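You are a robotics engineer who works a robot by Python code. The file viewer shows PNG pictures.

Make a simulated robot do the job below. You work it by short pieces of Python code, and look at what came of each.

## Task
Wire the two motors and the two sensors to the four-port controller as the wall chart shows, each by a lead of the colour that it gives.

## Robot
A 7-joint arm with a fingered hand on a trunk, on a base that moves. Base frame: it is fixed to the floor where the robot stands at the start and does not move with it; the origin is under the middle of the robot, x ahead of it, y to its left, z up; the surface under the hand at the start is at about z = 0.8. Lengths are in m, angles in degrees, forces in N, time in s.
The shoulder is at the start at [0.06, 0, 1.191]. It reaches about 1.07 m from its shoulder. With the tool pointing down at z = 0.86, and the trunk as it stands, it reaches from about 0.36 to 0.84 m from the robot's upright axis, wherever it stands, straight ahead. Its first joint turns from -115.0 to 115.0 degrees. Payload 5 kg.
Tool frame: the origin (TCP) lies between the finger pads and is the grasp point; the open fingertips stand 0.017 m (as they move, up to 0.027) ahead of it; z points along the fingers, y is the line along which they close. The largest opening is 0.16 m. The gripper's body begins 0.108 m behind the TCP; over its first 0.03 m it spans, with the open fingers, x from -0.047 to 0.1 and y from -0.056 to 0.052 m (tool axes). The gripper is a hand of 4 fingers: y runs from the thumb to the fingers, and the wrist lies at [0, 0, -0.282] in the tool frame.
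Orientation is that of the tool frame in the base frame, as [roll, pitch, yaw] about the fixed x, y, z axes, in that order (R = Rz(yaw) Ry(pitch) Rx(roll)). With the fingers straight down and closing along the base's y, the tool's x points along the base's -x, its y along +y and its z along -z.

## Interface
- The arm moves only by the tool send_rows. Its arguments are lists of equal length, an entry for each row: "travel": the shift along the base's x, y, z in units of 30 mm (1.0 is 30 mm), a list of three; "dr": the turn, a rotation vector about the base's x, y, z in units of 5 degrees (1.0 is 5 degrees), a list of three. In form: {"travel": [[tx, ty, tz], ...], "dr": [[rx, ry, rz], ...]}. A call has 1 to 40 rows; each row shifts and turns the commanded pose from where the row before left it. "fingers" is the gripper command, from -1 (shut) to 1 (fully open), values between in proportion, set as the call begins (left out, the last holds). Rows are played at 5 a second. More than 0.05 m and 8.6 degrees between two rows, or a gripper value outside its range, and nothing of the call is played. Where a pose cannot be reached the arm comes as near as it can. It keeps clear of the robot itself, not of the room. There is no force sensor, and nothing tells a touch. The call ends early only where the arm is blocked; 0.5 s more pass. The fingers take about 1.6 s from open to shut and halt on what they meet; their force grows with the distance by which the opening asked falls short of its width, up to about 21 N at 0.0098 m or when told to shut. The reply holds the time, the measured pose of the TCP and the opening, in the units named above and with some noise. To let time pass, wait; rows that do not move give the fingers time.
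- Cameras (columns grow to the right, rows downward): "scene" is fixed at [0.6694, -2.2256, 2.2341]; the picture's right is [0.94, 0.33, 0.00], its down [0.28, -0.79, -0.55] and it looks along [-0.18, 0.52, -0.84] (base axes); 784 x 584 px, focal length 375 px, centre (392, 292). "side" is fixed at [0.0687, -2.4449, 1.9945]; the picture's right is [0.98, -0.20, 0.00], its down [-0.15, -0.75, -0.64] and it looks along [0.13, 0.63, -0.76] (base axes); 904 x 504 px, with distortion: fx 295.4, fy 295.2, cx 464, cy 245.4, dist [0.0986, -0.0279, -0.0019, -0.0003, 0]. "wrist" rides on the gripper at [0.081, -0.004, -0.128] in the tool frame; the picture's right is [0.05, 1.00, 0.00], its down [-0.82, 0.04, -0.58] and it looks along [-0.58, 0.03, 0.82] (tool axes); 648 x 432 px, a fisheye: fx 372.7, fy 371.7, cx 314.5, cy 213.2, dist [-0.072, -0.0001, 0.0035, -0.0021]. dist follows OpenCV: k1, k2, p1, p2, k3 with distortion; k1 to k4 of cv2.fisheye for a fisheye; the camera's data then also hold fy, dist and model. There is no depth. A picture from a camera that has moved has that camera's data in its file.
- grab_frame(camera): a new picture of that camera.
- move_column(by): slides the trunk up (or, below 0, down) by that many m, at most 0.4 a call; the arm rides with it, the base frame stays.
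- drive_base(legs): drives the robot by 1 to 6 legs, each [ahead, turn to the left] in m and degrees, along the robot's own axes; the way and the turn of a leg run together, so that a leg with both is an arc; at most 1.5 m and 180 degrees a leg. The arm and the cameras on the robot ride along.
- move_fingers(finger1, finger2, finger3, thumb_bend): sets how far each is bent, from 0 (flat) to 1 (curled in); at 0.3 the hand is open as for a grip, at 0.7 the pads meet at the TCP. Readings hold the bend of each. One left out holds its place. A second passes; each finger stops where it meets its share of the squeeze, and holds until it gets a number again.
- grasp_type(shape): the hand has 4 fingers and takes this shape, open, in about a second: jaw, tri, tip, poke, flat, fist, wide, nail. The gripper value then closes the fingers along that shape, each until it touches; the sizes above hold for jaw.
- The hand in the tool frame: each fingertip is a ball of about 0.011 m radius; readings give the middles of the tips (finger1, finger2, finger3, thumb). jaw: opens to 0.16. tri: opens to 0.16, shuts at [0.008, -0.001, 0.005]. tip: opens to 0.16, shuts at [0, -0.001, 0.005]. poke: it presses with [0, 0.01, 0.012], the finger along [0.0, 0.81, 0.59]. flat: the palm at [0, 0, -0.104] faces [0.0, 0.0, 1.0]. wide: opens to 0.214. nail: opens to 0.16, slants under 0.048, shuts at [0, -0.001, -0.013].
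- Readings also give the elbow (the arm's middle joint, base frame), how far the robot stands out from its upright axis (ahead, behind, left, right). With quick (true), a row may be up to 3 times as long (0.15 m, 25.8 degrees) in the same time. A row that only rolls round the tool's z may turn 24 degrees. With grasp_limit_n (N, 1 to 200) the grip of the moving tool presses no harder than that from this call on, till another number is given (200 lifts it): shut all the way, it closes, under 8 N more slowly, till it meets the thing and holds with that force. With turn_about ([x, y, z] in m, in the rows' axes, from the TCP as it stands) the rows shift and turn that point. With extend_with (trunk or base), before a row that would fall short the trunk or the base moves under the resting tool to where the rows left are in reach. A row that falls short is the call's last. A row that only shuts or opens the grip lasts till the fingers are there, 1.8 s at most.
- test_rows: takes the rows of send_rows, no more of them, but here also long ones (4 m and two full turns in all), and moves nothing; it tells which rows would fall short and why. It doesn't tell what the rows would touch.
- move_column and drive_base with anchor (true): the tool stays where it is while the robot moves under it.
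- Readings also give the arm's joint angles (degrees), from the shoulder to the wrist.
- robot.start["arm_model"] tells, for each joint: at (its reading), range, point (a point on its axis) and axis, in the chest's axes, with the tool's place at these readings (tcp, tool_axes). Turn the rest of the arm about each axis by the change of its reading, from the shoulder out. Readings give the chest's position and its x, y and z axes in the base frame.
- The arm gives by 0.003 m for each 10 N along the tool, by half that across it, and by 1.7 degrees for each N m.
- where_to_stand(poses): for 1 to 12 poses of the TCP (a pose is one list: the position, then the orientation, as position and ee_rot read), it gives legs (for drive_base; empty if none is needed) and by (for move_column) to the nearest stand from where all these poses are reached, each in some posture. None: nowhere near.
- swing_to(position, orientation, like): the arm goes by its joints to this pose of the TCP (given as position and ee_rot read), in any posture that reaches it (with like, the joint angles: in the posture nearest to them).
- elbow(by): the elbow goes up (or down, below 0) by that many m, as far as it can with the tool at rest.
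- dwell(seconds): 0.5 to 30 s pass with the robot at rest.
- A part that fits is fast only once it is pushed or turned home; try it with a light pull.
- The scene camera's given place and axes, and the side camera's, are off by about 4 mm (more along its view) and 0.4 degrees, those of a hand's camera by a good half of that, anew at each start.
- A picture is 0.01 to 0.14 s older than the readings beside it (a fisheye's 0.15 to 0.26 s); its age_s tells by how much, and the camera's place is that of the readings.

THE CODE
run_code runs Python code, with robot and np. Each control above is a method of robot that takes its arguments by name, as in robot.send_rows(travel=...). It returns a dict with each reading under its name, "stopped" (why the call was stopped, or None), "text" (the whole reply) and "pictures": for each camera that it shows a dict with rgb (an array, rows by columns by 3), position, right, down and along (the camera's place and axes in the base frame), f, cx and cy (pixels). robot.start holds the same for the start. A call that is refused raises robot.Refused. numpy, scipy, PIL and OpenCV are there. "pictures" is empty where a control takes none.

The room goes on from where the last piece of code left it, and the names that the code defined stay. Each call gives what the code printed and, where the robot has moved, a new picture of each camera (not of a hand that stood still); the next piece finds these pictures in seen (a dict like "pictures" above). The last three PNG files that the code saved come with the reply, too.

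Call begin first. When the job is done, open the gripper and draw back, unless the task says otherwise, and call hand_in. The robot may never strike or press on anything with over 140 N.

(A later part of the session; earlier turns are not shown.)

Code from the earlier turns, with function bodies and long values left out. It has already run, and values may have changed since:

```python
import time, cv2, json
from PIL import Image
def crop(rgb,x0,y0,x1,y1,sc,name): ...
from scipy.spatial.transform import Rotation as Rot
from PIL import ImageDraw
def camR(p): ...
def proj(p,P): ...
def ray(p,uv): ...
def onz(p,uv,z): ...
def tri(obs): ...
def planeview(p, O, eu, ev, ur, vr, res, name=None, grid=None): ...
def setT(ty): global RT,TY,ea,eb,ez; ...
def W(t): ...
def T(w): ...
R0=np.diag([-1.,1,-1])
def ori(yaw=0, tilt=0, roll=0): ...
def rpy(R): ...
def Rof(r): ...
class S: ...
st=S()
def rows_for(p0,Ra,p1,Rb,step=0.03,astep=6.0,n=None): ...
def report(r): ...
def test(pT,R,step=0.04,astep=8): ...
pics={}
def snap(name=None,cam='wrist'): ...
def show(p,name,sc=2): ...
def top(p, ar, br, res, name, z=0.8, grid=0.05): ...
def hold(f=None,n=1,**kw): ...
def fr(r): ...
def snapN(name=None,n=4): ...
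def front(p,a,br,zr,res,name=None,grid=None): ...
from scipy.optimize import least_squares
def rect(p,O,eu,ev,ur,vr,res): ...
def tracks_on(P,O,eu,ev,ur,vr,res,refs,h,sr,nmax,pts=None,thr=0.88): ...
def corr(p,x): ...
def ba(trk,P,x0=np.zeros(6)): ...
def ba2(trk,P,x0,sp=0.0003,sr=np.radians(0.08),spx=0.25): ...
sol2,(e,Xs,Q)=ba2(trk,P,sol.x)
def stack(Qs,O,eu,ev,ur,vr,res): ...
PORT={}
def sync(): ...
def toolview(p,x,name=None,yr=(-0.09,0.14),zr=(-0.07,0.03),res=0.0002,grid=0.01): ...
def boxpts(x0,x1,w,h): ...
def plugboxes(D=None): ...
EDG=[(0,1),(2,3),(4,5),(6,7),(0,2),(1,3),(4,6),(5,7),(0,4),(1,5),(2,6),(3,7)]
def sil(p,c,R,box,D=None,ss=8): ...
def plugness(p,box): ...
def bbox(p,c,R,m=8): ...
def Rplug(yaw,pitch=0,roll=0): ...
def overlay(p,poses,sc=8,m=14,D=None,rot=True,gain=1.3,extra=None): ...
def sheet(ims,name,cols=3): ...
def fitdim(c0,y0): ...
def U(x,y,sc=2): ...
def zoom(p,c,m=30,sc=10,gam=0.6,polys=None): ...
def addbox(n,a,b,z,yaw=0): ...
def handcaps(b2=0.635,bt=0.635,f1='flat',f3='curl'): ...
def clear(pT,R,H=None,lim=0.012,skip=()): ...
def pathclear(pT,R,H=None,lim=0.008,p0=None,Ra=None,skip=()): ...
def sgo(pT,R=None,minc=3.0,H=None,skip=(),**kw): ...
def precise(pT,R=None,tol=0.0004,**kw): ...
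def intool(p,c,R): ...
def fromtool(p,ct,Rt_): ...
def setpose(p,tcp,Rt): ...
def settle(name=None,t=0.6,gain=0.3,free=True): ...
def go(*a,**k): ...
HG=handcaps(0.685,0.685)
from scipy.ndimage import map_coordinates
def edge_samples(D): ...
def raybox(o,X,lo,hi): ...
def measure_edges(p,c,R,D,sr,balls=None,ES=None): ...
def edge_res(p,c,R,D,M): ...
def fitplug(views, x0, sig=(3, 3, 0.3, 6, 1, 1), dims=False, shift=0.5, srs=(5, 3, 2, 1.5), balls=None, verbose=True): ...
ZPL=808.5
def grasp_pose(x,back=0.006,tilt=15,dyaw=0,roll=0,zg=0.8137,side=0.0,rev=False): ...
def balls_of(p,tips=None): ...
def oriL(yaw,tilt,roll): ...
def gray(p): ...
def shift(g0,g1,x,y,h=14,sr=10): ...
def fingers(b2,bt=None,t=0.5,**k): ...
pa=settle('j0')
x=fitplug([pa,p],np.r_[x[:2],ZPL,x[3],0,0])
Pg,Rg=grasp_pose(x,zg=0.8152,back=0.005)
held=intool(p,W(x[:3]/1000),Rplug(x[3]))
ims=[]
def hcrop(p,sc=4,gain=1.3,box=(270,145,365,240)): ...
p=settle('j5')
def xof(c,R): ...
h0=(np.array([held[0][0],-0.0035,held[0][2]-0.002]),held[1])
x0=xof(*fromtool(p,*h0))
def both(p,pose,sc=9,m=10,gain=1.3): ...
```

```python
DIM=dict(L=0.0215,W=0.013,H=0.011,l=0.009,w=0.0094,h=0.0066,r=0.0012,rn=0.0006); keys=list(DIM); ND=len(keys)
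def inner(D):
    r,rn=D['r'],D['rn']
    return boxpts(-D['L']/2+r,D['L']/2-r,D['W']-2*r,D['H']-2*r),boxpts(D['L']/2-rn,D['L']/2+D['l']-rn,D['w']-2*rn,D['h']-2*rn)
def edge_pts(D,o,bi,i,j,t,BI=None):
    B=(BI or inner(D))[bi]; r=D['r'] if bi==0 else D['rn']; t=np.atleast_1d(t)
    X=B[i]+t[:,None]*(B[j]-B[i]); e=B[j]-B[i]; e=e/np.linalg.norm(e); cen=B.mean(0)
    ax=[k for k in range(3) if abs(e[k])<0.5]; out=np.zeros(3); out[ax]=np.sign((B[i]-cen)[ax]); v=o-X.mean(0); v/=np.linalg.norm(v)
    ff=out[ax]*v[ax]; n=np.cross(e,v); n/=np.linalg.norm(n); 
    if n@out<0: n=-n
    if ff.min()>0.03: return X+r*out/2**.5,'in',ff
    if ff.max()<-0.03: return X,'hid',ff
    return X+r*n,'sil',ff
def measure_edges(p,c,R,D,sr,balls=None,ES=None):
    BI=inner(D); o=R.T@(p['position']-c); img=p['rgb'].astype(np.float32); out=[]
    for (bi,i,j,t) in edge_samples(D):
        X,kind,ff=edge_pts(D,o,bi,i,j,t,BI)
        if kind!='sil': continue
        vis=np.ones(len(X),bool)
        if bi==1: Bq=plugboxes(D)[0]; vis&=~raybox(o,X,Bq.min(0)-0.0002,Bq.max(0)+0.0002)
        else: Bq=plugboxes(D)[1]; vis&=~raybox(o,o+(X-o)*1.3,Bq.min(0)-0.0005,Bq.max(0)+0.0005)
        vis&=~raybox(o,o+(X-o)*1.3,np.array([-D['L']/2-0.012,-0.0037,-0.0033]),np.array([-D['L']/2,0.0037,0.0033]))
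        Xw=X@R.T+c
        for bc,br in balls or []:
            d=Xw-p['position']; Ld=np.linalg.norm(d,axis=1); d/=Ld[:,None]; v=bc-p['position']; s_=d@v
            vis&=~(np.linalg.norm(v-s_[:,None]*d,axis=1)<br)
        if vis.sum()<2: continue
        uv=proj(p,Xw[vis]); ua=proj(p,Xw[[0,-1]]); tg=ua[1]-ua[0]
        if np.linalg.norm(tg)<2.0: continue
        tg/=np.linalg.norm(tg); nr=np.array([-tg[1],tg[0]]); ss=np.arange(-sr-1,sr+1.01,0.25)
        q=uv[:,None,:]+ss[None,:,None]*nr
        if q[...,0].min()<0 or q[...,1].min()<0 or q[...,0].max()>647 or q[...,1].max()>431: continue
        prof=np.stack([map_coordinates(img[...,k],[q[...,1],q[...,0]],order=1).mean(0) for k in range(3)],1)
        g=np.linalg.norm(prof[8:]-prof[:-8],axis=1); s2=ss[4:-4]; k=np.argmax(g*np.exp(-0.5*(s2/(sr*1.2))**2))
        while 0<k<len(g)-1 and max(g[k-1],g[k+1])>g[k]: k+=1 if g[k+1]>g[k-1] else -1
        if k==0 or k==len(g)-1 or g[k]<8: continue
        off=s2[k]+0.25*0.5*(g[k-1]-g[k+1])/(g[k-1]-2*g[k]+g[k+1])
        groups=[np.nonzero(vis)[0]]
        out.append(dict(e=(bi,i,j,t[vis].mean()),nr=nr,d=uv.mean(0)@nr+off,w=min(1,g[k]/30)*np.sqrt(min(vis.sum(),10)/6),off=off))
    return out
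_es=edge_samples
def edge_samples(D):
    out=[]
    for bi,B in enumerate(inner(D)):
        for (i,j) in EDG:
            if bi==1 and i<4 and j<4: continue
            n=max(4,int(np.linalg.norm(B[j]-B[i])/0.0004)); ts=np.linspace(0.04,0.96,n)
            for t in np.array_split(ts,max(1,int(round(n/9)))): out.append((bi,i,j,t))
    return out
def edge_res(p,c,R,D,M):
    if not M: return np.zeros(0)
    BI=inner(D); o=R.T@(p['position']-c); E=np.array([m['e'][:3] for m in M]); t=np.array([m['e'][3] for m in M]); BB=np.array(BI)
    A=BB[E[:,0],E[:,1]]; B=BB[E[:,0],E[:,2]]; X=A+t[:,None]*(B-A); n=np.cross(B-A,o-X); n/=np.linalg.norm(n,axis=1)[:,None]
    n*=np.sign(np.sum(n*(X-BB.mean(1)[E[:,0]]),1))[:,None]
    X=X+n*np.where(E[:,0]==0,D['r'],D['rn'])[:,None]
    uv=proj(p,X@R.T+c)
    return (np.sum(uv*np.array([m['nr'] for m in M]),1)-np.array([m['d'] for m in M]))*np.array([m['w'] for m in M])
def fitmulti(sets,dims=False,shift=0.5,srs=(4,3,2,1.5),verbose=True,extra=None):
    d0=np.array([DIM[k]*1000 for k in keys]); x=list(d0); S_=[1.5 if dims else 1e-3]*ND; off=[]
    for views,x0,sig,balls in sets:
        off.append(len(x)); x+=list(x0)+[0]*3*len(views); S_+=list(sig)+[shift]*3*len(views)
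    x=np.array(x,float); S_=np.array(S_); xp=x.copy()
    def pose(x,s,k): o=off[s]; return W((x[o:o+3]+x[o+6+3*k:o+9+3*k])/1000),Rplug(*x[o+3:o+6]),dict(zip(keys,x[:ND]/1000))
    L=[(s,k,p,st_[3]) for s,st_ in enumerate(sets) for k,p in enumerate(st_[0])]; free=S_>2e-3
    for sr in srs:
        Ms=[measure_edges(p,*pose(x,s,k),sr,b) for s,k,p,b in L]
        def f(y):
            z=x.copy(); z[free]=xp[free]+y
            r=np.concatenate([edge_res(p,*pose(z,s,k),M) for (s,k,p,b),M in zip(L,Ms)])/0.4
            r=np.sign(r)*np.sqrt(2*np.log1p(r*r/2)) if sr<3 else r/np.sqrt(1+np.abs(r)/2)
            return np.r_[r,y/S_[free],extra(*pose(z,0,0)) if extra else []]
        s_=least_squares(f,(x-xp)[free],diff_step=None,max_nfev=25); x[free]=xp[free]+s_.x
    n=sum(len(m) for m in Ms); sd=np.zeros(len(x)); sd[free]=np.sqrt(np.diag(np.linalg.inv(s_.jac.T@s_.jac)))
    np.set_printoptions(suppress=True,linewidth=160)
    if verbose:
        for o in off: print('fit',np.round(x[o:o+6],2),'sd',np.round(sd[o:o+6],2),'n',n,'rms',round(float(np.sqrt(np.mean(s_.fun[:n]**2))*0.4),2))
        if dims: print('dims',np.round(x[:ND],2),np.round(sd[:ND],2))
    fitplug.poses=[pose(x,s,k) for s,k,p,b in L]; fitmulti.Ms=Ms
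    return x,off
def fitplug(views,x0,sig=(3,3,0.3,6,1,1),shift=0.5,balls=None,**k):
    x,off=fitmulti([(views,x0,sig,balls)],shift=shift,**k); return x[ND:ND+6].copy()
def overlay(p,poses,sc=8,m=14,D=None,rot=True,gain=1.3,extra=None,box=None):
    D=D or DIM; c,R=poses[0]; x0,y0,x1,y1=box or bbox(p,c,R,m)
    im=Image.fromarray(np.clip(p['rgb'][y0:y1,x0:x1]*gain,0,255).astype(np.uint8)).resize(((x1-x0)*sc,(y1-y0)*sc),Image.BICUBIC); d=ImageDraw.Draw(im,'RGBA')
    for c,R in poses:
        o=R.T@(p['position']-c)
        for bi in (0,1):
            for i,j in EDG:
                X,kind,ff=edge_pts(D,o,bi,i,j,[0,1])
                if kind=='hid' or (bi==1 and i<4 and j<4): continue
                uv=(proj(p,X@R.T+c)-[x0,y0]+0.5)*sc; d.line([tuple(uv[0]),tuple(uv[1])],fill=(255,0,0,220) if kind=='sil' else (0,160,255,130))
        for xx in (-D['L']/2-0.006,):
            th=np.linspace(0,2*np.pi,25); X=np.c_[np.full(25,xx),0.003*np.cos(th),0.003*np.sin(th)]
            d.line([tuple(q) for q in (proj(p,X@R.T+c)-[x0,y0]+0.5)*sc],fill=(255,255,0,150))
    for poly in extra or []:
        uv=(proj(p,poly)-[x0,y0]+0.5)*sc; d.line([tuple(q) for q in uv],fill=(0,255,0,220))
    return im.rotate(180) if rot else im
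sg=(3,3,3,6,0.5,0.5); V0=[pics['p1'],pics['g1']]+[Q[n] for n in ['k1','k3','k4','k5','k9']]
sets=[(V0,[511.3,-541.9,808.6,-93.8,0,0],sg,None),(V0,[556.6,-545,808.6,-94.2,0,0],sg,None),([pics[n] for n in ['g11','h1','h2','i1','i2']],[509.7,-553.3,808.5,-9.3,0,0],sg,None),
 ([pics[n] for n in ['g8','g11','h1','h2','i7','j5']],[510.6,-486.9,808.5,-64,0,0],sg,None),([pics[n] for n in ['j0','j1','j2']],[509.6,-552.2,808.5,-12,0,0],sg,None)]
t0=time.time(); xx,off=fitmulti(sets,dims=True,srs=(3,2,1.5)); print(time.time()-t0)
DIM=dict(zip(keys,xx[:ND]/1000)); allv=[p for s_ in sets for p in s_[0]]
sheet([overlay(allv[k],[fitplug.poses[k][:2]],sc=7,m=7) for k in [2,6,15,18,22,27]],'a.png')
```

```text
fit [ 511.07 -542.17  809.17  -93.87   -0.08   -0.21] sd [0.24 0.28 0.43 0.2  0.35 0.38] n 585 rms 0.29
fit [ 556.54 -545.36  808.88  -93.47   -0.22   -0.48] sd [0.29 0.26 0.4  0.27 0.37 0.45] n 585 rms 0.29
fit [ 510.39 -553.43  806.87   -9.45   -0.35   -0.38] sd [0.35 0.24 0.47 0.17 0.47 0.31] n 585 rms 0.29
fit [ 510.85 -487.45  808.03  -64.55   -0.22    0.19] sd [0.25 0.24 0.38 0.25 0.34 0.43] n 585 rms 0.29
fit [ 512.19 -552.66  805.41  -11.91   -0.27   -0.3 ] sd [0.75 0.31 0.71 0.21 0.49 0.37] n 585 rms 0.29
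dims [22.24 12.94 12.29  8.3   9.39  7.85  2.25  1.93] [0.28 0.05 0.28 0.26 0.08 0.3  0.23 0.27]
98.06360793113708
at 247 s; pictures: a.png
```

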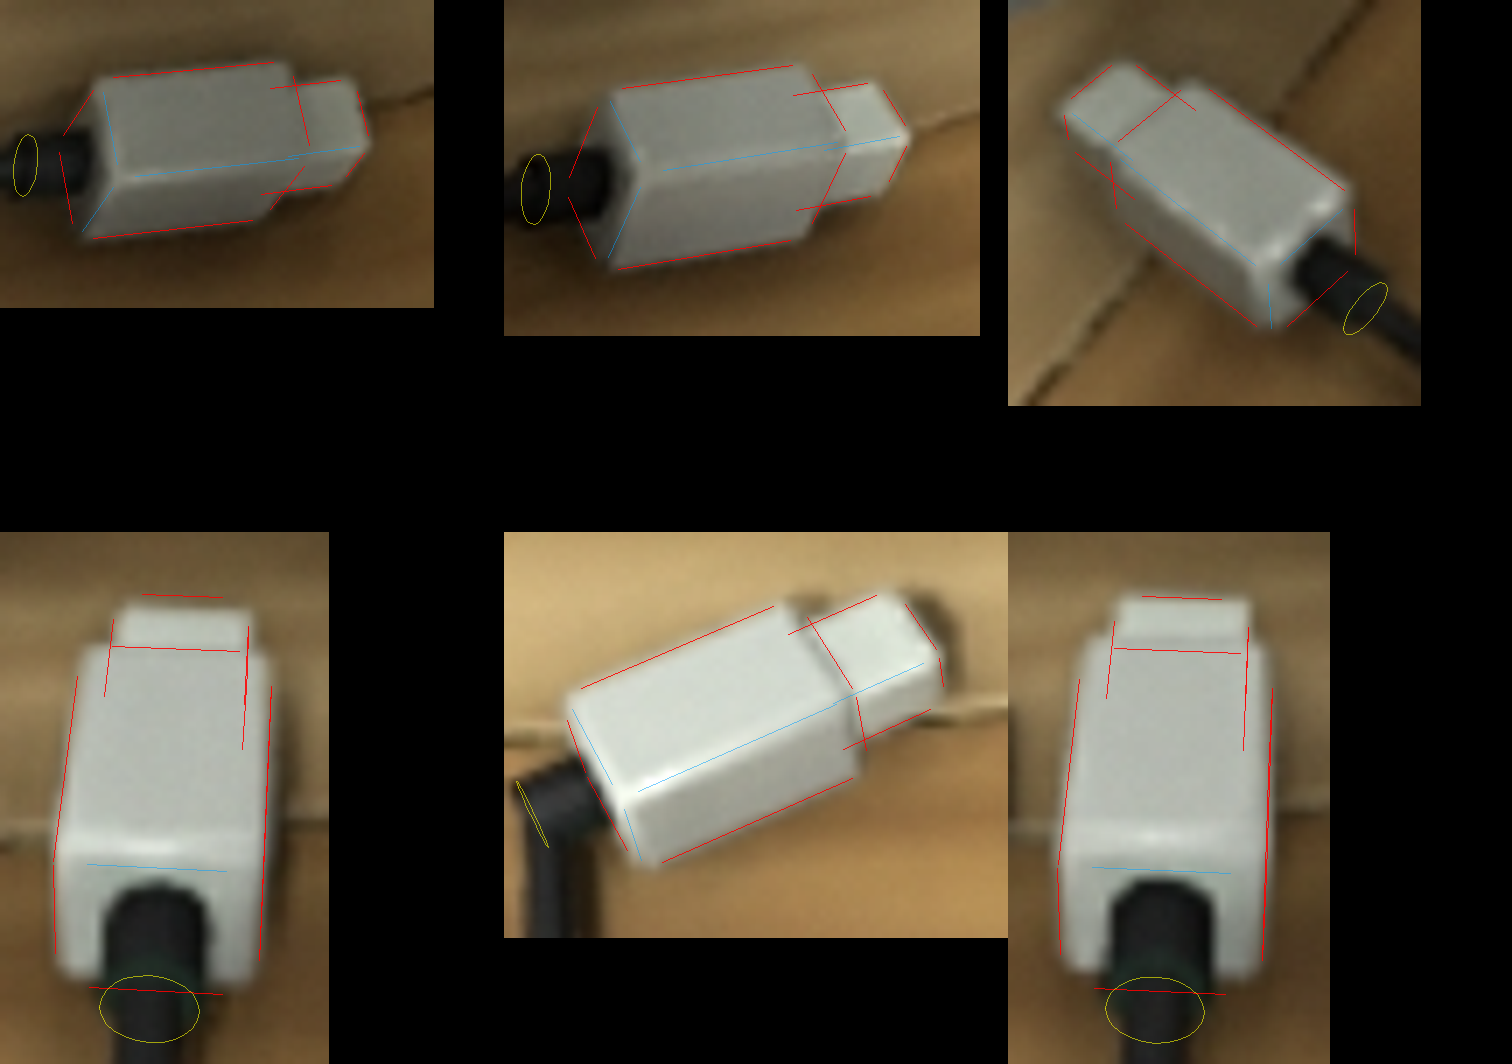

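```python
DIM=dict(L=0.0217,W=0.013,H=0.011,l=0.0083,w=0.0094,h=0.0066,r=0.001,rn=0.0004,oz=0.0); keys=list(DIM); ND=len(keys)
def plugboxes(D=None):
    D=D or DIM
    return boxpts(-D['L']/2,D['L']/2,D['W'],D['H']),boxpts(D['L']/2,D['L']/2+D['l'],D['w'],D['h'])+[0,0,D['oz']]
def inner(D):
    r,rn=D['r'],D['rn']
    return boxpts(-D['L']/2+r,D['L']/2-r,D['W']-2*r,D['H']-2*r),boxpts(D['L']/2-rn,D['L']/2+D['l']-rn,D['w']-2*rn,D['h']-2*rn)+[0,0,D['oz']]
def measure_edges(p,c,R,D,sr,balls=None,ES=None):
    BI=inner(D); o=R.T@(p['position']-c); img=p['rgb'].astype(np.float32); out=[]; PB=plugboxes(D)
    for (bi,i,j,t) in edge_samples(D):
        X,kind,ff=edge_pts(D,o,bi,i,j,t,BI)
        if kind!='sil': continue
        vis=np.ones(len(X),bool); Xf=o+(X-o)*1.3
        if bi==1: vis&=~raybox(o,X,PB[0].min(0)+0.0002,PB[0].max(0)-0.0002)
        else: vis&=~raybox(o,Xf,PB[1].min(0)-[0,0.0002,0.0002],PB[1].max(0)+0.0002)
        vis&=~raybox(o,Xf,np.array([-D['L']/2-0.012,-0.0036,-0.003]),np.array([-D['L']/2,0.0036,0.003]))
        Xw=X@R.T+c
        for bc,br in balls or []:
            d=Xw-p['position']; Ld=np.linalg.norm(d,axis=1); d/=Ld[:,None]; v=bc-p['position']; s_=d@v
            vis&=~(np.linalg.norm(v-s_[:,None]*d,axis=1)<br)
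        if vis.sum()<2: continue
        uv=proj(p,Xw[vis]); ua=proj(p,Xw[[0,-1]]); tg=ua[1]-ua[0]
        if np.linalg.norm(tg)<1.5: continue
        tg/=np.linalg.norm(tg); nr=np.array([-tg[1],tg[0]]); ss=np.arange(-sr-1,sr+1.01,0.25)
        q=uv[:,None,:]+ss[None,:,None]*nr
        if q[...,0].min()<0 or q[...,1].min()<0 or q[...,0].max()>647 or q[...,1].max()>431: continue
        prof=np.stack([map_coordinates(img[...,k],[q[...,1],q[...,0]],order=1).mean(0) for k in range(3)],1)
        g=np.linalg.norm(prof[8:]-prof[:-8],axis=1); s2=ss[4:-4]; k=np.argmax(g*np.exp(-0.5*(s2/(sr*1.2))**2))
        while 0<k<len(g)-1 and max(g[k-1],g[k+1])>g[k]: k+=1 if g[k+1]>g[k-1] else -1
        if k==0 or k==len(g)-1 or g[k]<8: continue
        off=s2[k]+0.25*0.5*(g[k-1]-g[k+1])/(g[k-1]-2*g[k]+g[k+1])
        out.append(dict(e=(bi,i,j,t[vis].mean()),nr=nr,d=uv.mean(0)@nr+off,w=min(1,g[k]/30)*np.sqrt(min(vis.sum()+2,8)/6),off=off,uv=uv.mean(0)+off*nr))
    return out
import inspect
def fitmulti(sets,dims=None,shift=0.5,srs=(4,3,2,1.5),verbose=True,extra=None):
    d0=np.array([DIM[k]*1000 for k in keys]); x=list(d0); S_=[(dims or {}).get(k,1e-3) for k in keys]; off=[]
    for views,x0,sig,balls in sets:
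        off.append(len(x)); x+=list(x0)+[0]*3*len(views); S_+=list(sig)+[shift]*3*len(views)
    x=np.array(x,float); S_=np.array(S_); xp=x.copy()
    def pose(x,s,k): o=off[s]; return W((x[o:o+3]+x[o+6+3*k:o+9+3*k])/1000),Rplug(*x[o+3:o+6]),dict(zip(keys,x[:ND]/1000))
    L=[(s,k,p,st_[3]) for s,st_ in enumerate(sets) for k,p in enumerate(st_[0])]; free=S_>2e-3
    for sr in srs:
        Ms=[measure_edges(p,*pose(x,s,k),sr,b) for s,k,p,b in L]; n=sum(len(m) for m in Ms)
        def f(z): return np.r_[np.concatenate([edge_res(p,*pose(z,s,k),M) for (s,k,p,b),M in zip(L,Ms)])/0.4,((z-xp)/S_)[free],extra(*pose(z,0,0)) if extra else []]
        r0=f(x); J=[]
        for i in np.nonzero(free)[0]:
            z=x.copy(); z[i]+=0.02; J.append((f(z)-r0)/0.02)
        J=np.array(J).T; dx=np.zeros(J.shape[1]); w=np.ones(len(r0))
        for it in range(12):
            dx=-np.linalg.solve(J.T@(J*w[:,None]),J.T@(w*r0)); rr=r0+J@dx
            w[:n]=1/(1+rr[:n]**2/(2 if sr<3 else 8))
        x[free]+=dx
    sd=np.zeros(len(x)); sd[free]=np.sqrt(np.diag(np.linalg.inv(J.T@(J*w[:,None]))))
    if verbose:
        for o in off: print('fit',np.round(x[o:o+6],2),'sd',np.round(sd[o:o+6],2),'n',n,'med',round(float(np.median(np.abs(rr[:n]))*0.4),2))
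        if dims: print('dims',np.round(x[:ND],2),np.round(sd[:ND],2))
    fitplug.poses=[pose(x,s,k) for s,k,p,b in L]; fitmulti.Ms=Ms
    return x,off
sets[2]=(sets[2][0],[509.7,-553.3,808.5,-9.3,0,0],sg,None); sets[4]=(sets[4][0],[509.6,-552.2,808.5,-12,0,0],(3,3,0.5,6,0.5,0.5),None)
t0=time.time(); xx,off=fitmulti(sets,dims=dict(L=1,W=1,H=1,l=1,w=1,h=1,oz=1,r=0.25),srs=(3,3,2,1.5)); print(time.time()-t0)
DIM=dict(zip(keys,xx[:ND]/1000))
sheet([overlay(allv[k],[fitplug.poses[k][:2]],sc=7,m=7) for k in [2,6,15,18,22,27]],'a.png')
```

```text
fit [ 510.82 -541.67  809.93  -93.82    0.26    0.12] sd [0.24 0.22 0.38 0.16 0.34 0.33] n 686 med 0.21
fit [ 556.41 -545.28  809.13  -93.37   -0.28   -0.25] sd [0.29 0.23 0.39 0.27 0.37 0.42] n 686 med 0.21
fit [ 510.18 -553.35  807.25   -9.66   -0.7    -0.41] sd [0.32 0.24 0.42 0.14 0.45 0.29] n 686 med 0.21
fit [ 510.42 -486.74  808.49  -64.6     0.04    0.2 ] sd [0.24 0.22 0.38 0.23 0.34 0.42] n 686 med 0.21
fit [ 511.38 -552.59  807.37  -12.01   -1.13   -0.13] sd [0.47 0.29 0.4  0.16 0.42 0.33] n 686 med 0.21
dims [21.15 12.8  11.08  8.71  9.31  5.98  1.21  0.4  -0.14] [0.09 0.04 0.17 0.08 0.06 0.13 0.13 0.   0.08]
15.116193771362305
at 247 s; pictures: a.png
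```

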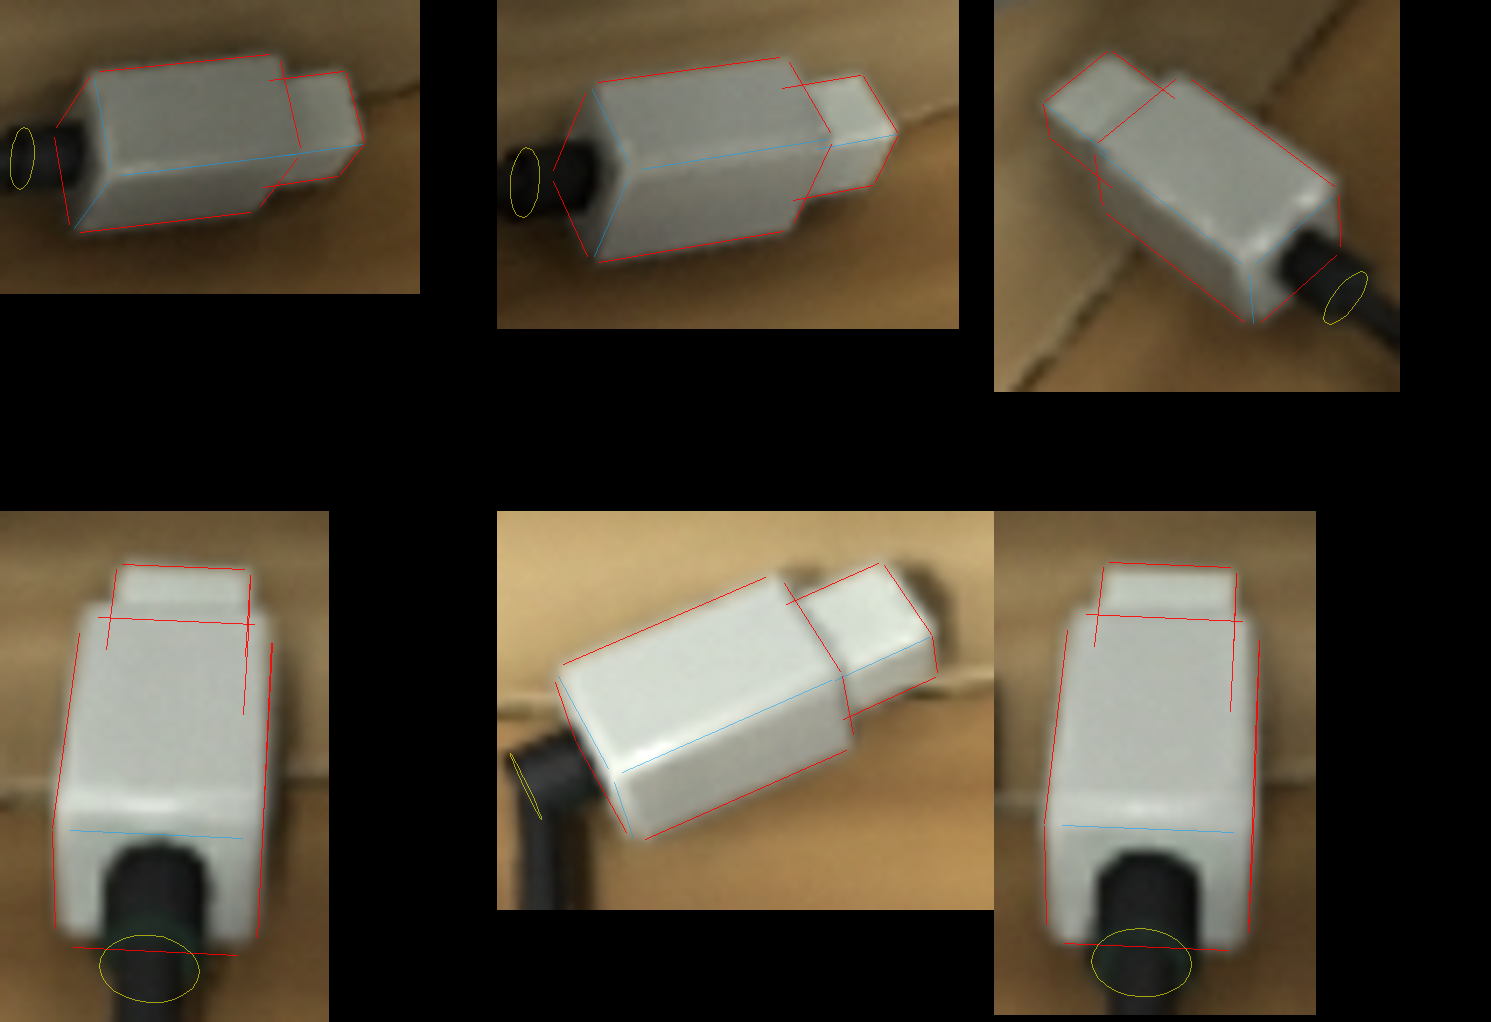

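```python
DIM.update(L=0.0217,l=0.0081,oz=0.0,h=0.0062)
def inhand(p,h0,sig=(0.7,2,0.7,4,3,6),name=None,sc=10,srs=(3,3,2,1.5)):
    x0=xof(*fromtool(p,*h0))
    xh=fitplug([p],x0,sig=sig,shift=1e-3,balls=balls_of(p),srs=srs)
    h=intool(p,*fitplug.poses[0][:2])
    if name: sheet(both(p,fitplug.poses[0][:2],sc=sc),name,2)
    e=Rot.from_matrix(R0@h[1]).as_euler('ZYX',degrees=True)
    print('in tool mm',np.round(h[0]*1000,2),'yaw,pitch,roll vs hand',np.round([e[0],-e[1],e[2]],1))
    return h
p=pics['j2']; xr=fitplug([p],[509.6,-552.2,808.3,-12,0,0],sig=(3,3,0.01,5,0.3,0.3),shift=1e-3,balls=balls_of(p)); href=intool(p,*fitplug.poses[0][:2]); print(href[0])
p=pics['j5']; h0=(np.array([href[0][0],-0.0045,href[0][2]-0.002]),href[1]@Rot.from_euler('x',-10,degrees=True).as_matrix())
held=inhand(p,h0,sig=(1.0,2,1.5,4,3,6),name='a.png')
def tcp_for(held,tipT,yaw=0,pitch=0,roll=0):
    Rp=Rplug(yaw,pitch,roll); c=W(tipT)-Rp@np.array([DIM['L']/2+DIM['l'],0,0]); Rt=Rp@held[1].T
    return T(c-Rt@held[0]),Rt
Pq,Rq=tcp_for(held,PORT['LIFT']+[0.008,0,0]); print('home',clear(Pq,Rq,HG))
Pq,Rq=tcp_for(held,PORT['LIFT']+[-0.04,0,0.03])
sgo([0.52,-0.50,0.91],H=HG,step=0.012); sgo([0.53,-0.41,0.92],Rq,H=HG,step=0.012,astep=3); p=settle('j6'); show(p,'b.png',1.5)
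sgo(Pq,H=HG,step=0.012); p=settle('j7'); show(p,'c.png',1.5)
```

```text
fit [ 510.71 -552.61  808.3   -12.07   -0.01   -0.01] sd [0.19 0.05 0.01 0.25 0.3  0.27] n 26 med 0.27
[-0.00409222 -0.00024995  0.01317374]
fit [ 509.34 -557.13  860.19  -13.36   -0.79  -11.48] sd [0.79 0.17 0.79 0.56 0.91 2.33] n 9 med 0.17
in tool mm [-4.   -4.46 11.21] yaw,pitch,roll vs hand [ -1.4 -15.9 -11.8]
home {'f2/LIFT': 6.5, 'th/LIFT': 3.5, 'f2/LIFTlab': 7.8, 'f3/LIFTlab': 6.6, 'th/LIFTlab': 7.0, 'f2/LIFTbody': 11.6, 'th/LIFTbody': 9.2}
j6 T [ 0.5295 -0.4098  0.9212] dev [-1.   0.3  2.4] rot [ 0.4  0.2 -0. ] f2 [-0.0006, 0.0104, 0.0042] th [-0.0001, -0.019, 0.0026] J [70, 42, 66, 111, -49, 47, -88]
j7 T [ 0.5398 -0.2945  0.8764] dev [-0.9  0.1 -0.5] rot [ 0.3  0.2 -0.1] f2 [-0.0006, 0.0104, 0.0042] th [-0.0001, -0.019, 0.0026] J [52, 41, 58, 114, -52, 36, -68]
at 255 s; pictures: scene, wrist, side, a.png, b.png, c.png
```

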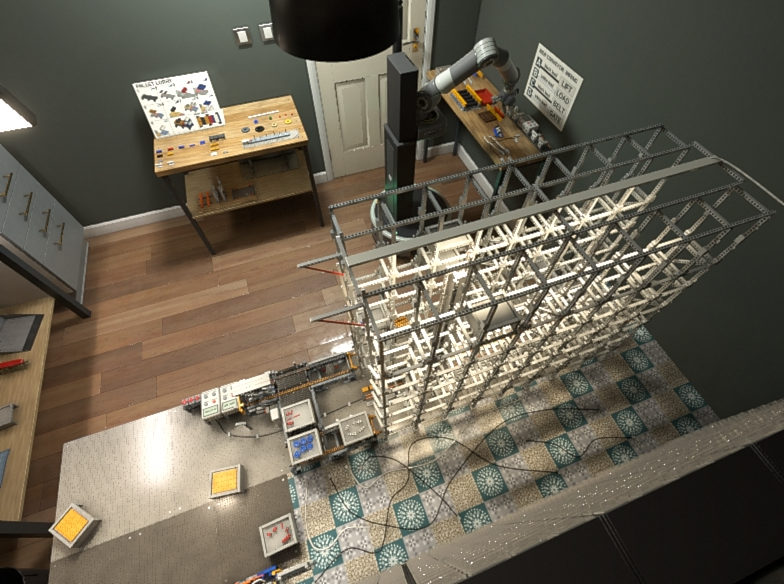

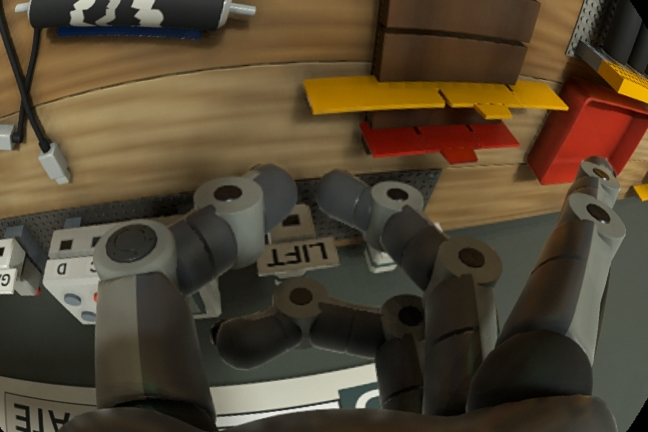

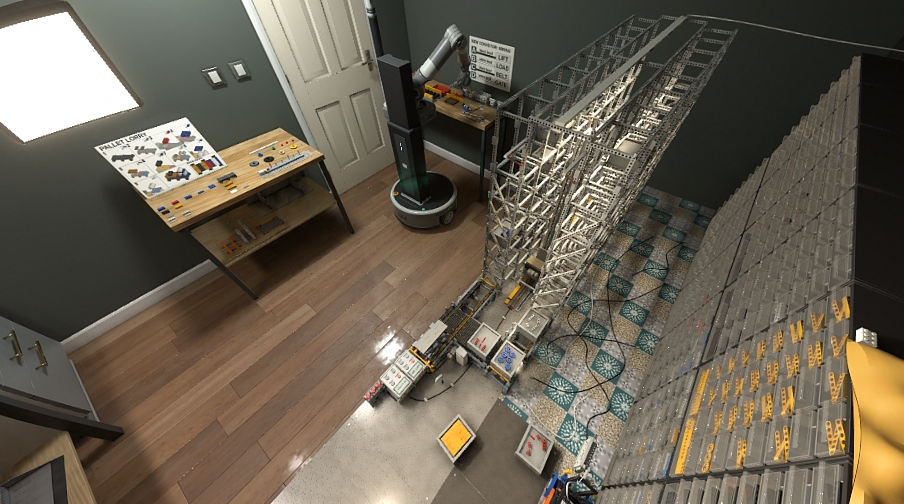

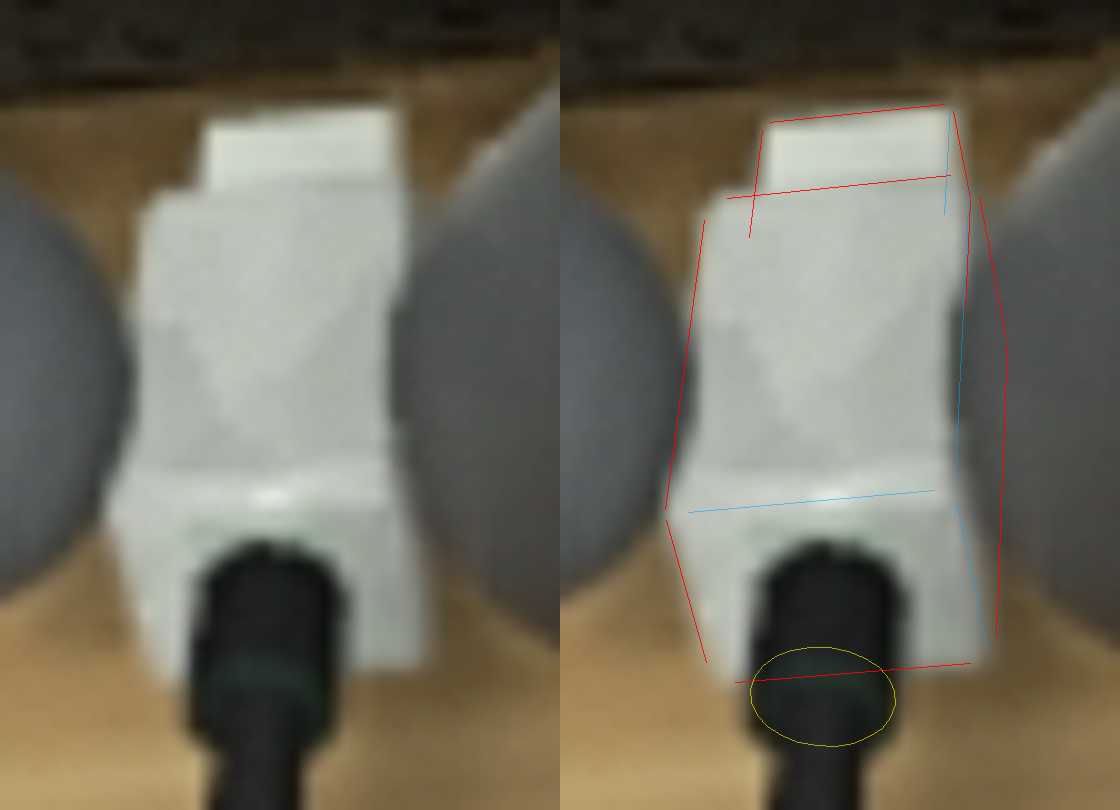

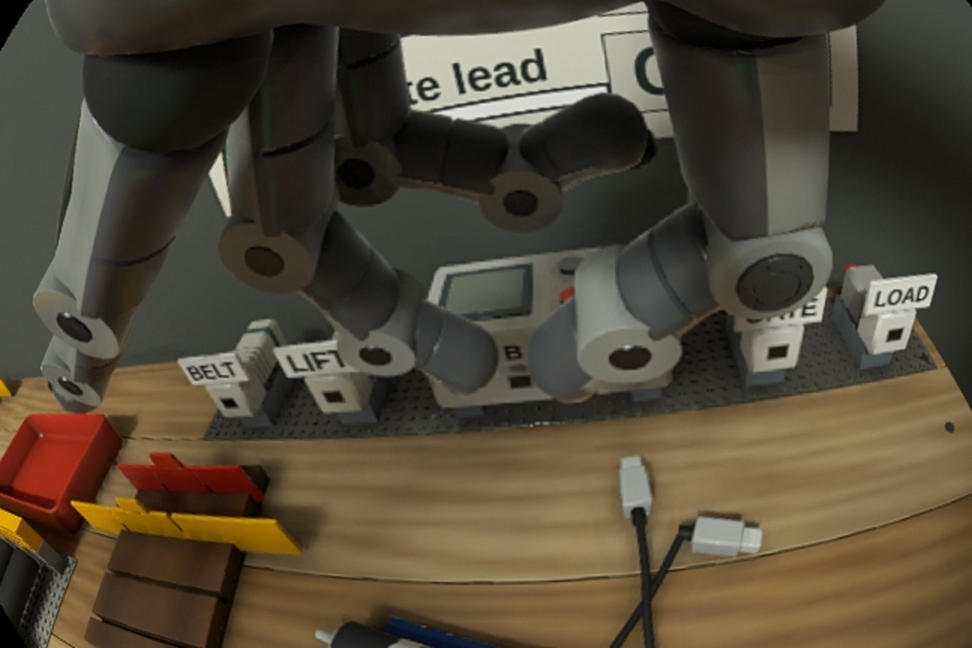

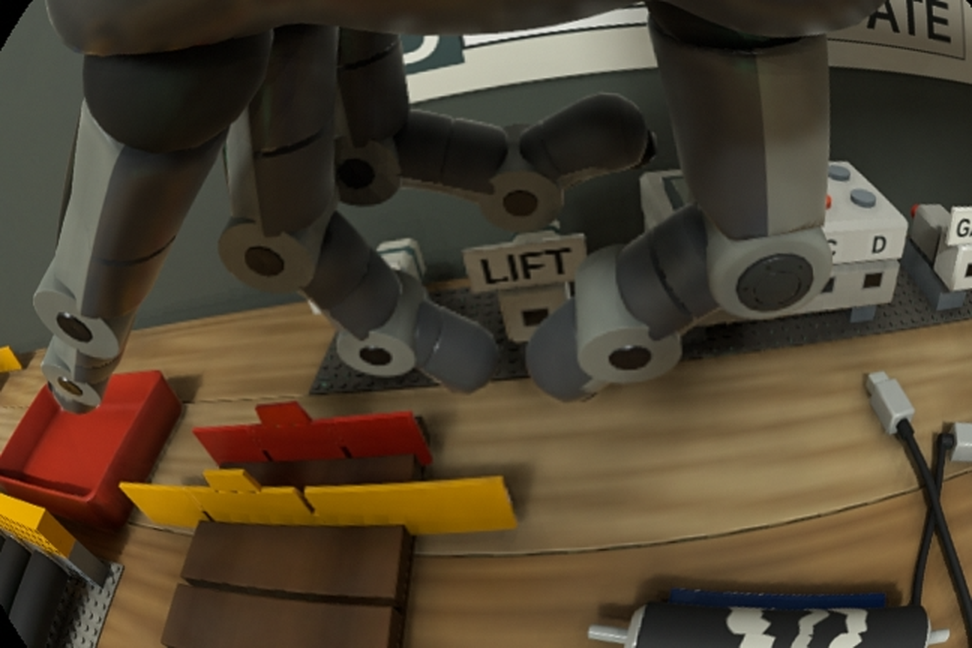

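```python
print(T(onz(pics['j6'],U(635,490,1.5),0.8135)),T(onz(pics['j6'],U(718,535,1.5),0.8135)))
sgo([0.51,-0.33,0.93],H=HG); sgo([0.50,-0.465,0.92],ori(0,20))
r=robot.grasp_type(shape='tip'); r=hold(-0.70,4); fr(r)
def tipcaps(w):
    b=0.62+(0.0265-(w/2+0.0105))/0.169
    return handcaps(b,b,'flat','flat')
HT=tipcaps(0.024); HTG=tipcaps(0.010)
sgo([0.52,-0.465,0.875],H=HT); p=settle('l0'); show(p,'a.png',1.5)
top(p,(0.49,0.59),(-0.54,-0.42),0.00015,'b.png',z=0.8135,grid=0.01)
```

```text
[ 0.55349105 -0.44736366  0.8135    ] [ 0.52477425 -0.48106953  0.8135    ]
w 0.0233 bend [0.01, 0.64, 0.02, 0.64] tips [[0.0298, 0.1248, -0.0161], [0.0008, 0.0224, 0.0056], [-0.0303, 0.1238, -0.0135], [-0.0003, -0.0248, 0.0045]] None
l0 T [ 0.52   -0.4646  0.8741] dev [-0.1  0.7 -1.7] rot [ 0.1 -0.  -0. ] f2 [0.0008, 0.0224, 0.0056] th [-0.0003, -0.0248, 0.0045] J [64, 37, 53, 118, -61, 32, -73]
at 263 s; pictures: scene, wrist, side, a.png, b.png
```

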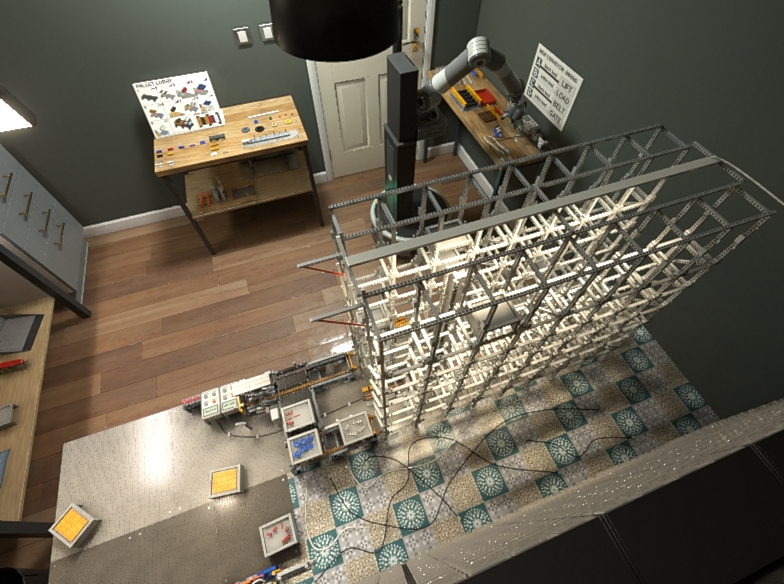

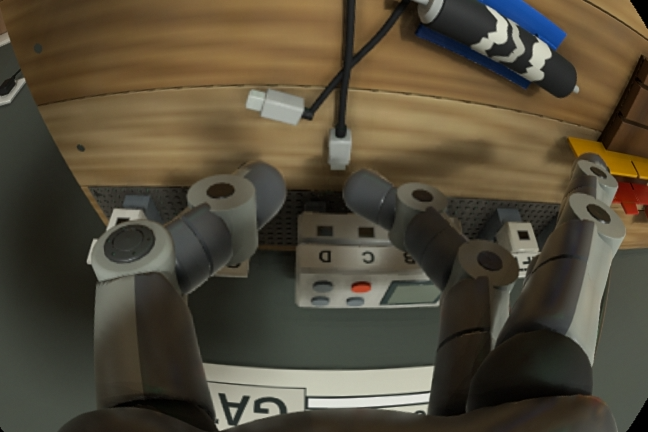

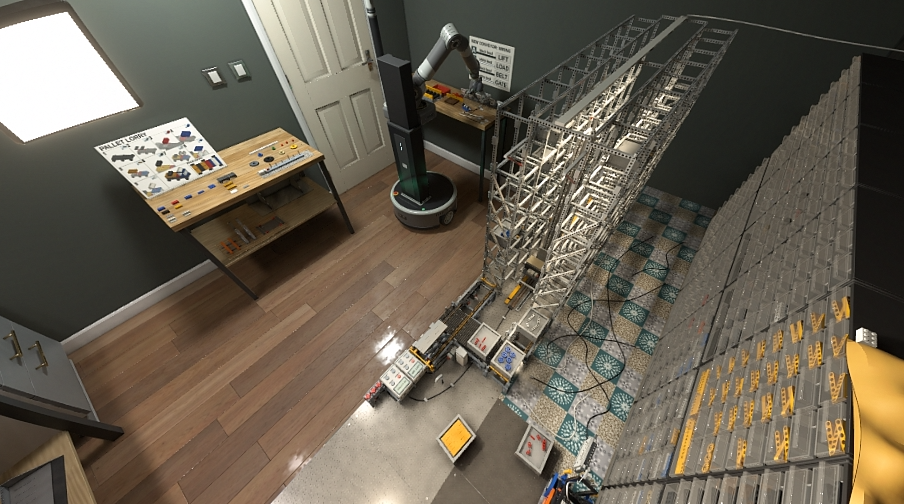

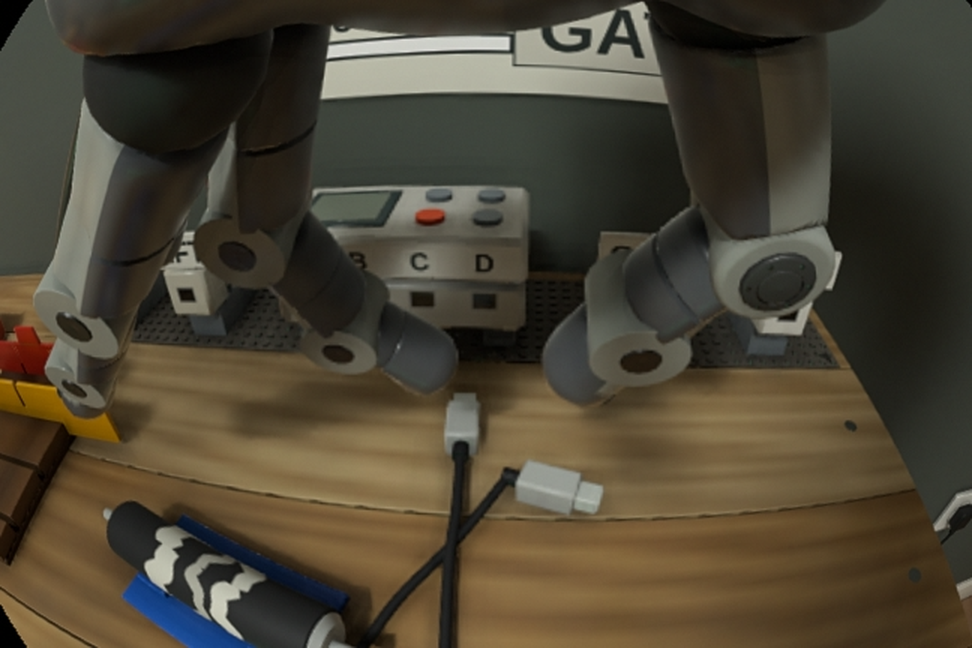

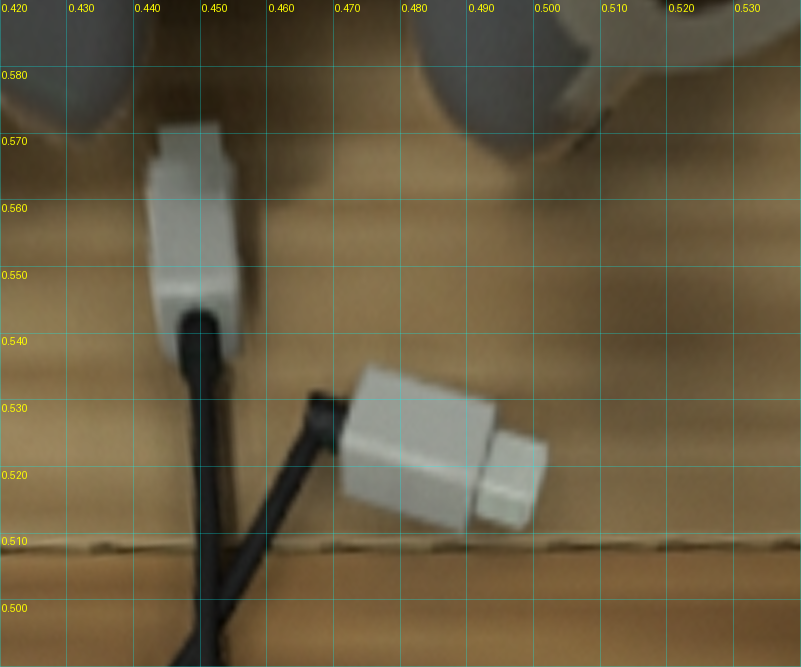

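```python
x=fitplug([pics['l0']],[556,-449,808.3,4,0,0],shift=1e-3)
Pg,Rg=grasp_pose(x,zg=0.8158,back=0.005,tilt=20); print(clear(Pg,Rg,HT))
sgo(Pg+[0,0,0.015],Rg,step=0.015,H=HT); p=settle('l1')
x=fitplug([pics['l0'],p],np.r_[x[:2],808.3,x[3],0,0],balls=balls_of(p)[:0]); Pg,Rg=grasp_pose(x,zg=0.8158,back=0.005,tilt=20)
sgo(Pg,Rg,minc=0,step=0.005,H=HT); p=settle('l2')
xr=fitplug([p],np.r_[x[:2],808.3,x[3],0,0],sig=(3,3,0.01,5,0.3,0.3),shift=1e-3,balls=balls_of(p)); href=intool(p,*fitplug.poses[0][:2]); print(href[0])
BOX=(280,145,350,235)
ims=[overlay(p,[fromtool(p,*href)],sc=6,box=BOX)]
r=hold(-1,3,grasp_limit_n=10); fr(r); p=settle('l3'); ims+=[overlay(p,[fromtool(p,*href)],sc=6,box=BOX)]
sgo(Pg+[0,0,0.012],minc=0,step=0.003,H=HTG); p=settle('l4'); fr(st.last); ims+=[overlay(p,[fromtool(p,*href)],sc=6,box=BOX)]
sheet(ims,'a.png')
```

```text
fit [ 555.4  -448.5   808.2     2.18   -0.58    0.78] sd [0.37 0.08 0.29 0.43 0.72 0.75] n 20 med 0.29
{'f2/table': 1.4, 'th/table': 1.2, 'f1/roller': 0.5}
clear {'f1/roller': 2.7}
Traceback (most recent call last):
  File "code40", line 4, in <module>
    sgo(Pg+[0,0,0.015],Rg,step=0.015,H=HT); p=settle('l1')
    ~~~^^^^^^^^^^^^^^^^^^^^^^^^^^^^^^^^^^^
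  File "code21", line 45, in sgo
    if c and min(c.values())<minc: raise RuntimeError('too close')
                                   ^^^^^^^^^^^^^^^^^^^^^^^^^^^^^^^
RuntimeError: too close
at 263 s; pictures: none, as the robot has not moved
```

```python
sheet([top(q,(0.41,0.53),(-0.46,-0.29),0.0003,None,z=0.822,grid=0.01) for q in [Q['k0'],pics['j7'],pics['l0'],pics['g7']]],'a.png',2)
```

```text
at 263 s; pictures: a.png
```

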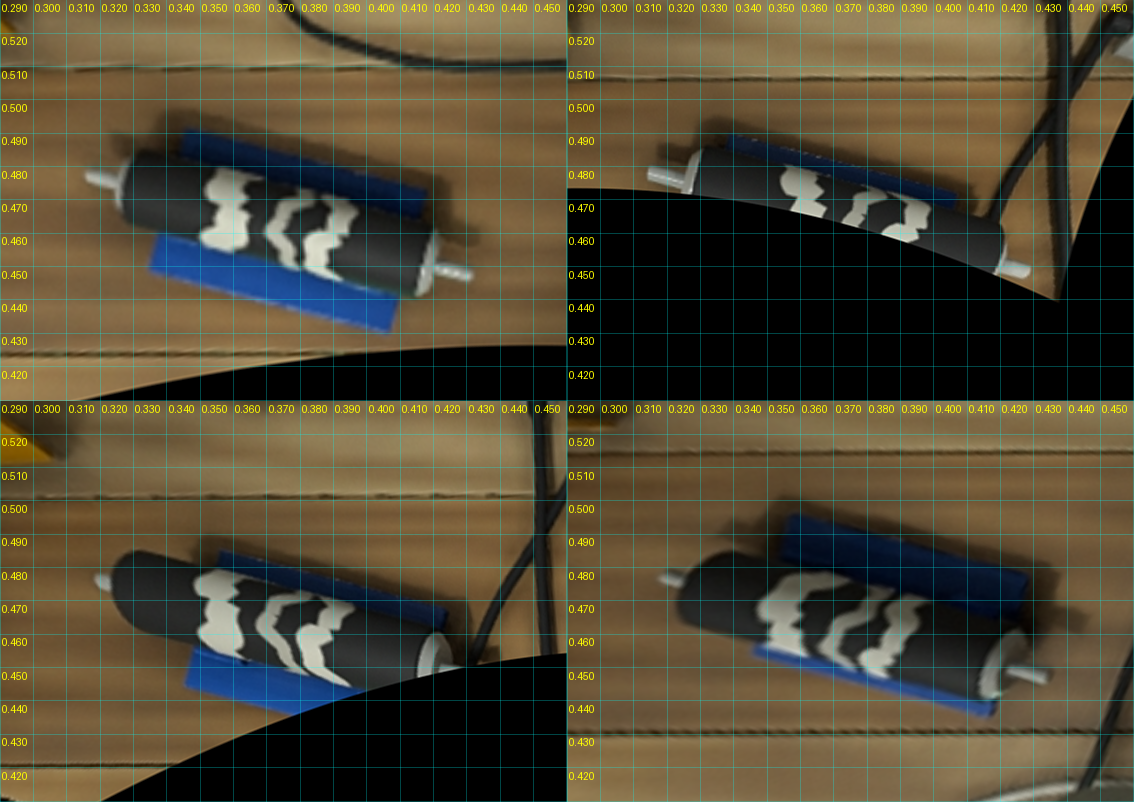

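```python
addbox('roller',(0.450,0.474),(-0.422,-0.326),(0.8,0.834),-14.5); addbox('axle',(0.459,0.465),(-0.435,-0.313),(0.818,0.826),-14.5); addbox('cradle',(0.440,0.484),(-0.414,-0.338),(0.8,0.818),-14.5)
print(clear(Pg,Rg,HT))
sgo(Pg+[0,0,0.015],Rg,step=0.015,H=HT); p=settle('l1')
x=fitplug([pics['l0'],p],np.r_[x[:2],808.3,x[3],0,0],balls=balls_of(p)[:0]); Pg,Rg=grasp_pose(x,zg=0.8158,back=0.005,tilt=20)
sgo(Pg,Rg,minc=0,step=0.005,H=HT); p=settle('l2')
xr=fitplug([p],np.r_[x[:2],808.3,x[3],0,0],sig=(3,3,0.01,5,0.3,0.3),shift=1e-3,balls=balls_of(p)); href=intool(p,*fitplug.poses[0][:2]); print(href[0])
BOX=(280,145,350,235)
ims=[overlay(p,[fromtool(p,*href)],sc=6,box=BOX)]
r=hold(-1,3,grasp_limit_n=10); fr(r); p=settle('l3'); ims+=[overlay(p,[fromtool(p,*href)],sc=6,box=BOX)]
sgo(Pg+[0,0,0.012],minc=0,step=0.003,H=HTG); p=settle('l4'); fr(st.last); ims+=[overlay(p,[fromtool(p,*href)],sc=6,box=BOX)]
sheet(ims,'a.png')
```

```text
{'f2/table': 1.4, 'th/table': 1.2, 'f1/roller': 9.9}
l1 T [ 0.5495 -0.449   0.8351] dev [ 1.7 -0.5 -0.8] rot [ 0.1  0.  -0. ] f2 [0.0008, 0.0224, 0.0056] th [-0.0003, -0.0248, 0.0045] J [56, 42, 47, 113, -65, 30, -70]
fit [ 555.94 -447.82  808.06    2.46   -1.68    0.44] sd [0.54 0.36 0.28 0.23 0.62 0.52] n 48 med 0.33
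clear {'f2/table': 1.4, 'th/table': 1.2}
l2 T [ 0.5491 -0.4487  0.8202] dev [-0.3 -1.2 -0.7] rot [ 0.   0.  -0.3] f2 [0.0008, 0.0224, 0.0056] th [-0.0003, -0.0248, 0.0045] J [54, 43, 45, 114, -67, 28, -67]
fit [ 554.18 -447.57  808.3     2.63   -0.14   -0.03] sd [0.21 0.04 0.01 0.26 0.28 0.27] n 27 med 0.32
[-0.00076659  0.00093939  0.01289759]
w 0.0081 bend [0.13, 0.68, 0.14, 0.68] tips [[0.0299, 0.1114, -0.0041], [0.0, 0.0134, 0.0066], [-0.0295, 0.1113, -0.0037], [-0.0003, -0.0163, 0.0047]] None
l3 T [ 0.549  -0.4488  0.8203] dev [-0.3 -0.6 -0. ] rot [ 0.2  0.  -0.2] f2 [0.0, 0.0134, 0.0066] th [-0.0003, -0.0163, 0.0047] J [54, 43, 45, 114, -67, 28, -67]
clear {'f2/table': 1.2, 'th/table': 1.0}
l4 T [ 0.5485 -0.448   0.8329] dev [-1.5  0.3  0.9] rot [ 0.1  0.1 -0.1] f2 [0.0, 0.0134, 0.0066] th [-0.0003, -0.0163, 0.0047] J [55, 42, 47, 114, -65, 30, -69]
w 0.0081 bend [0.23, 0.68, 0.23, 0.68] tips [[0.0302, 0.0987, 0.0035], [0.0, 0.0134, 0.0066], [-0.03, 0.0981, 0.0031], [-0.0003, -0.0163, 0.0047]] None
at 270 s; pictures: scene, wrist, side, a.png
```

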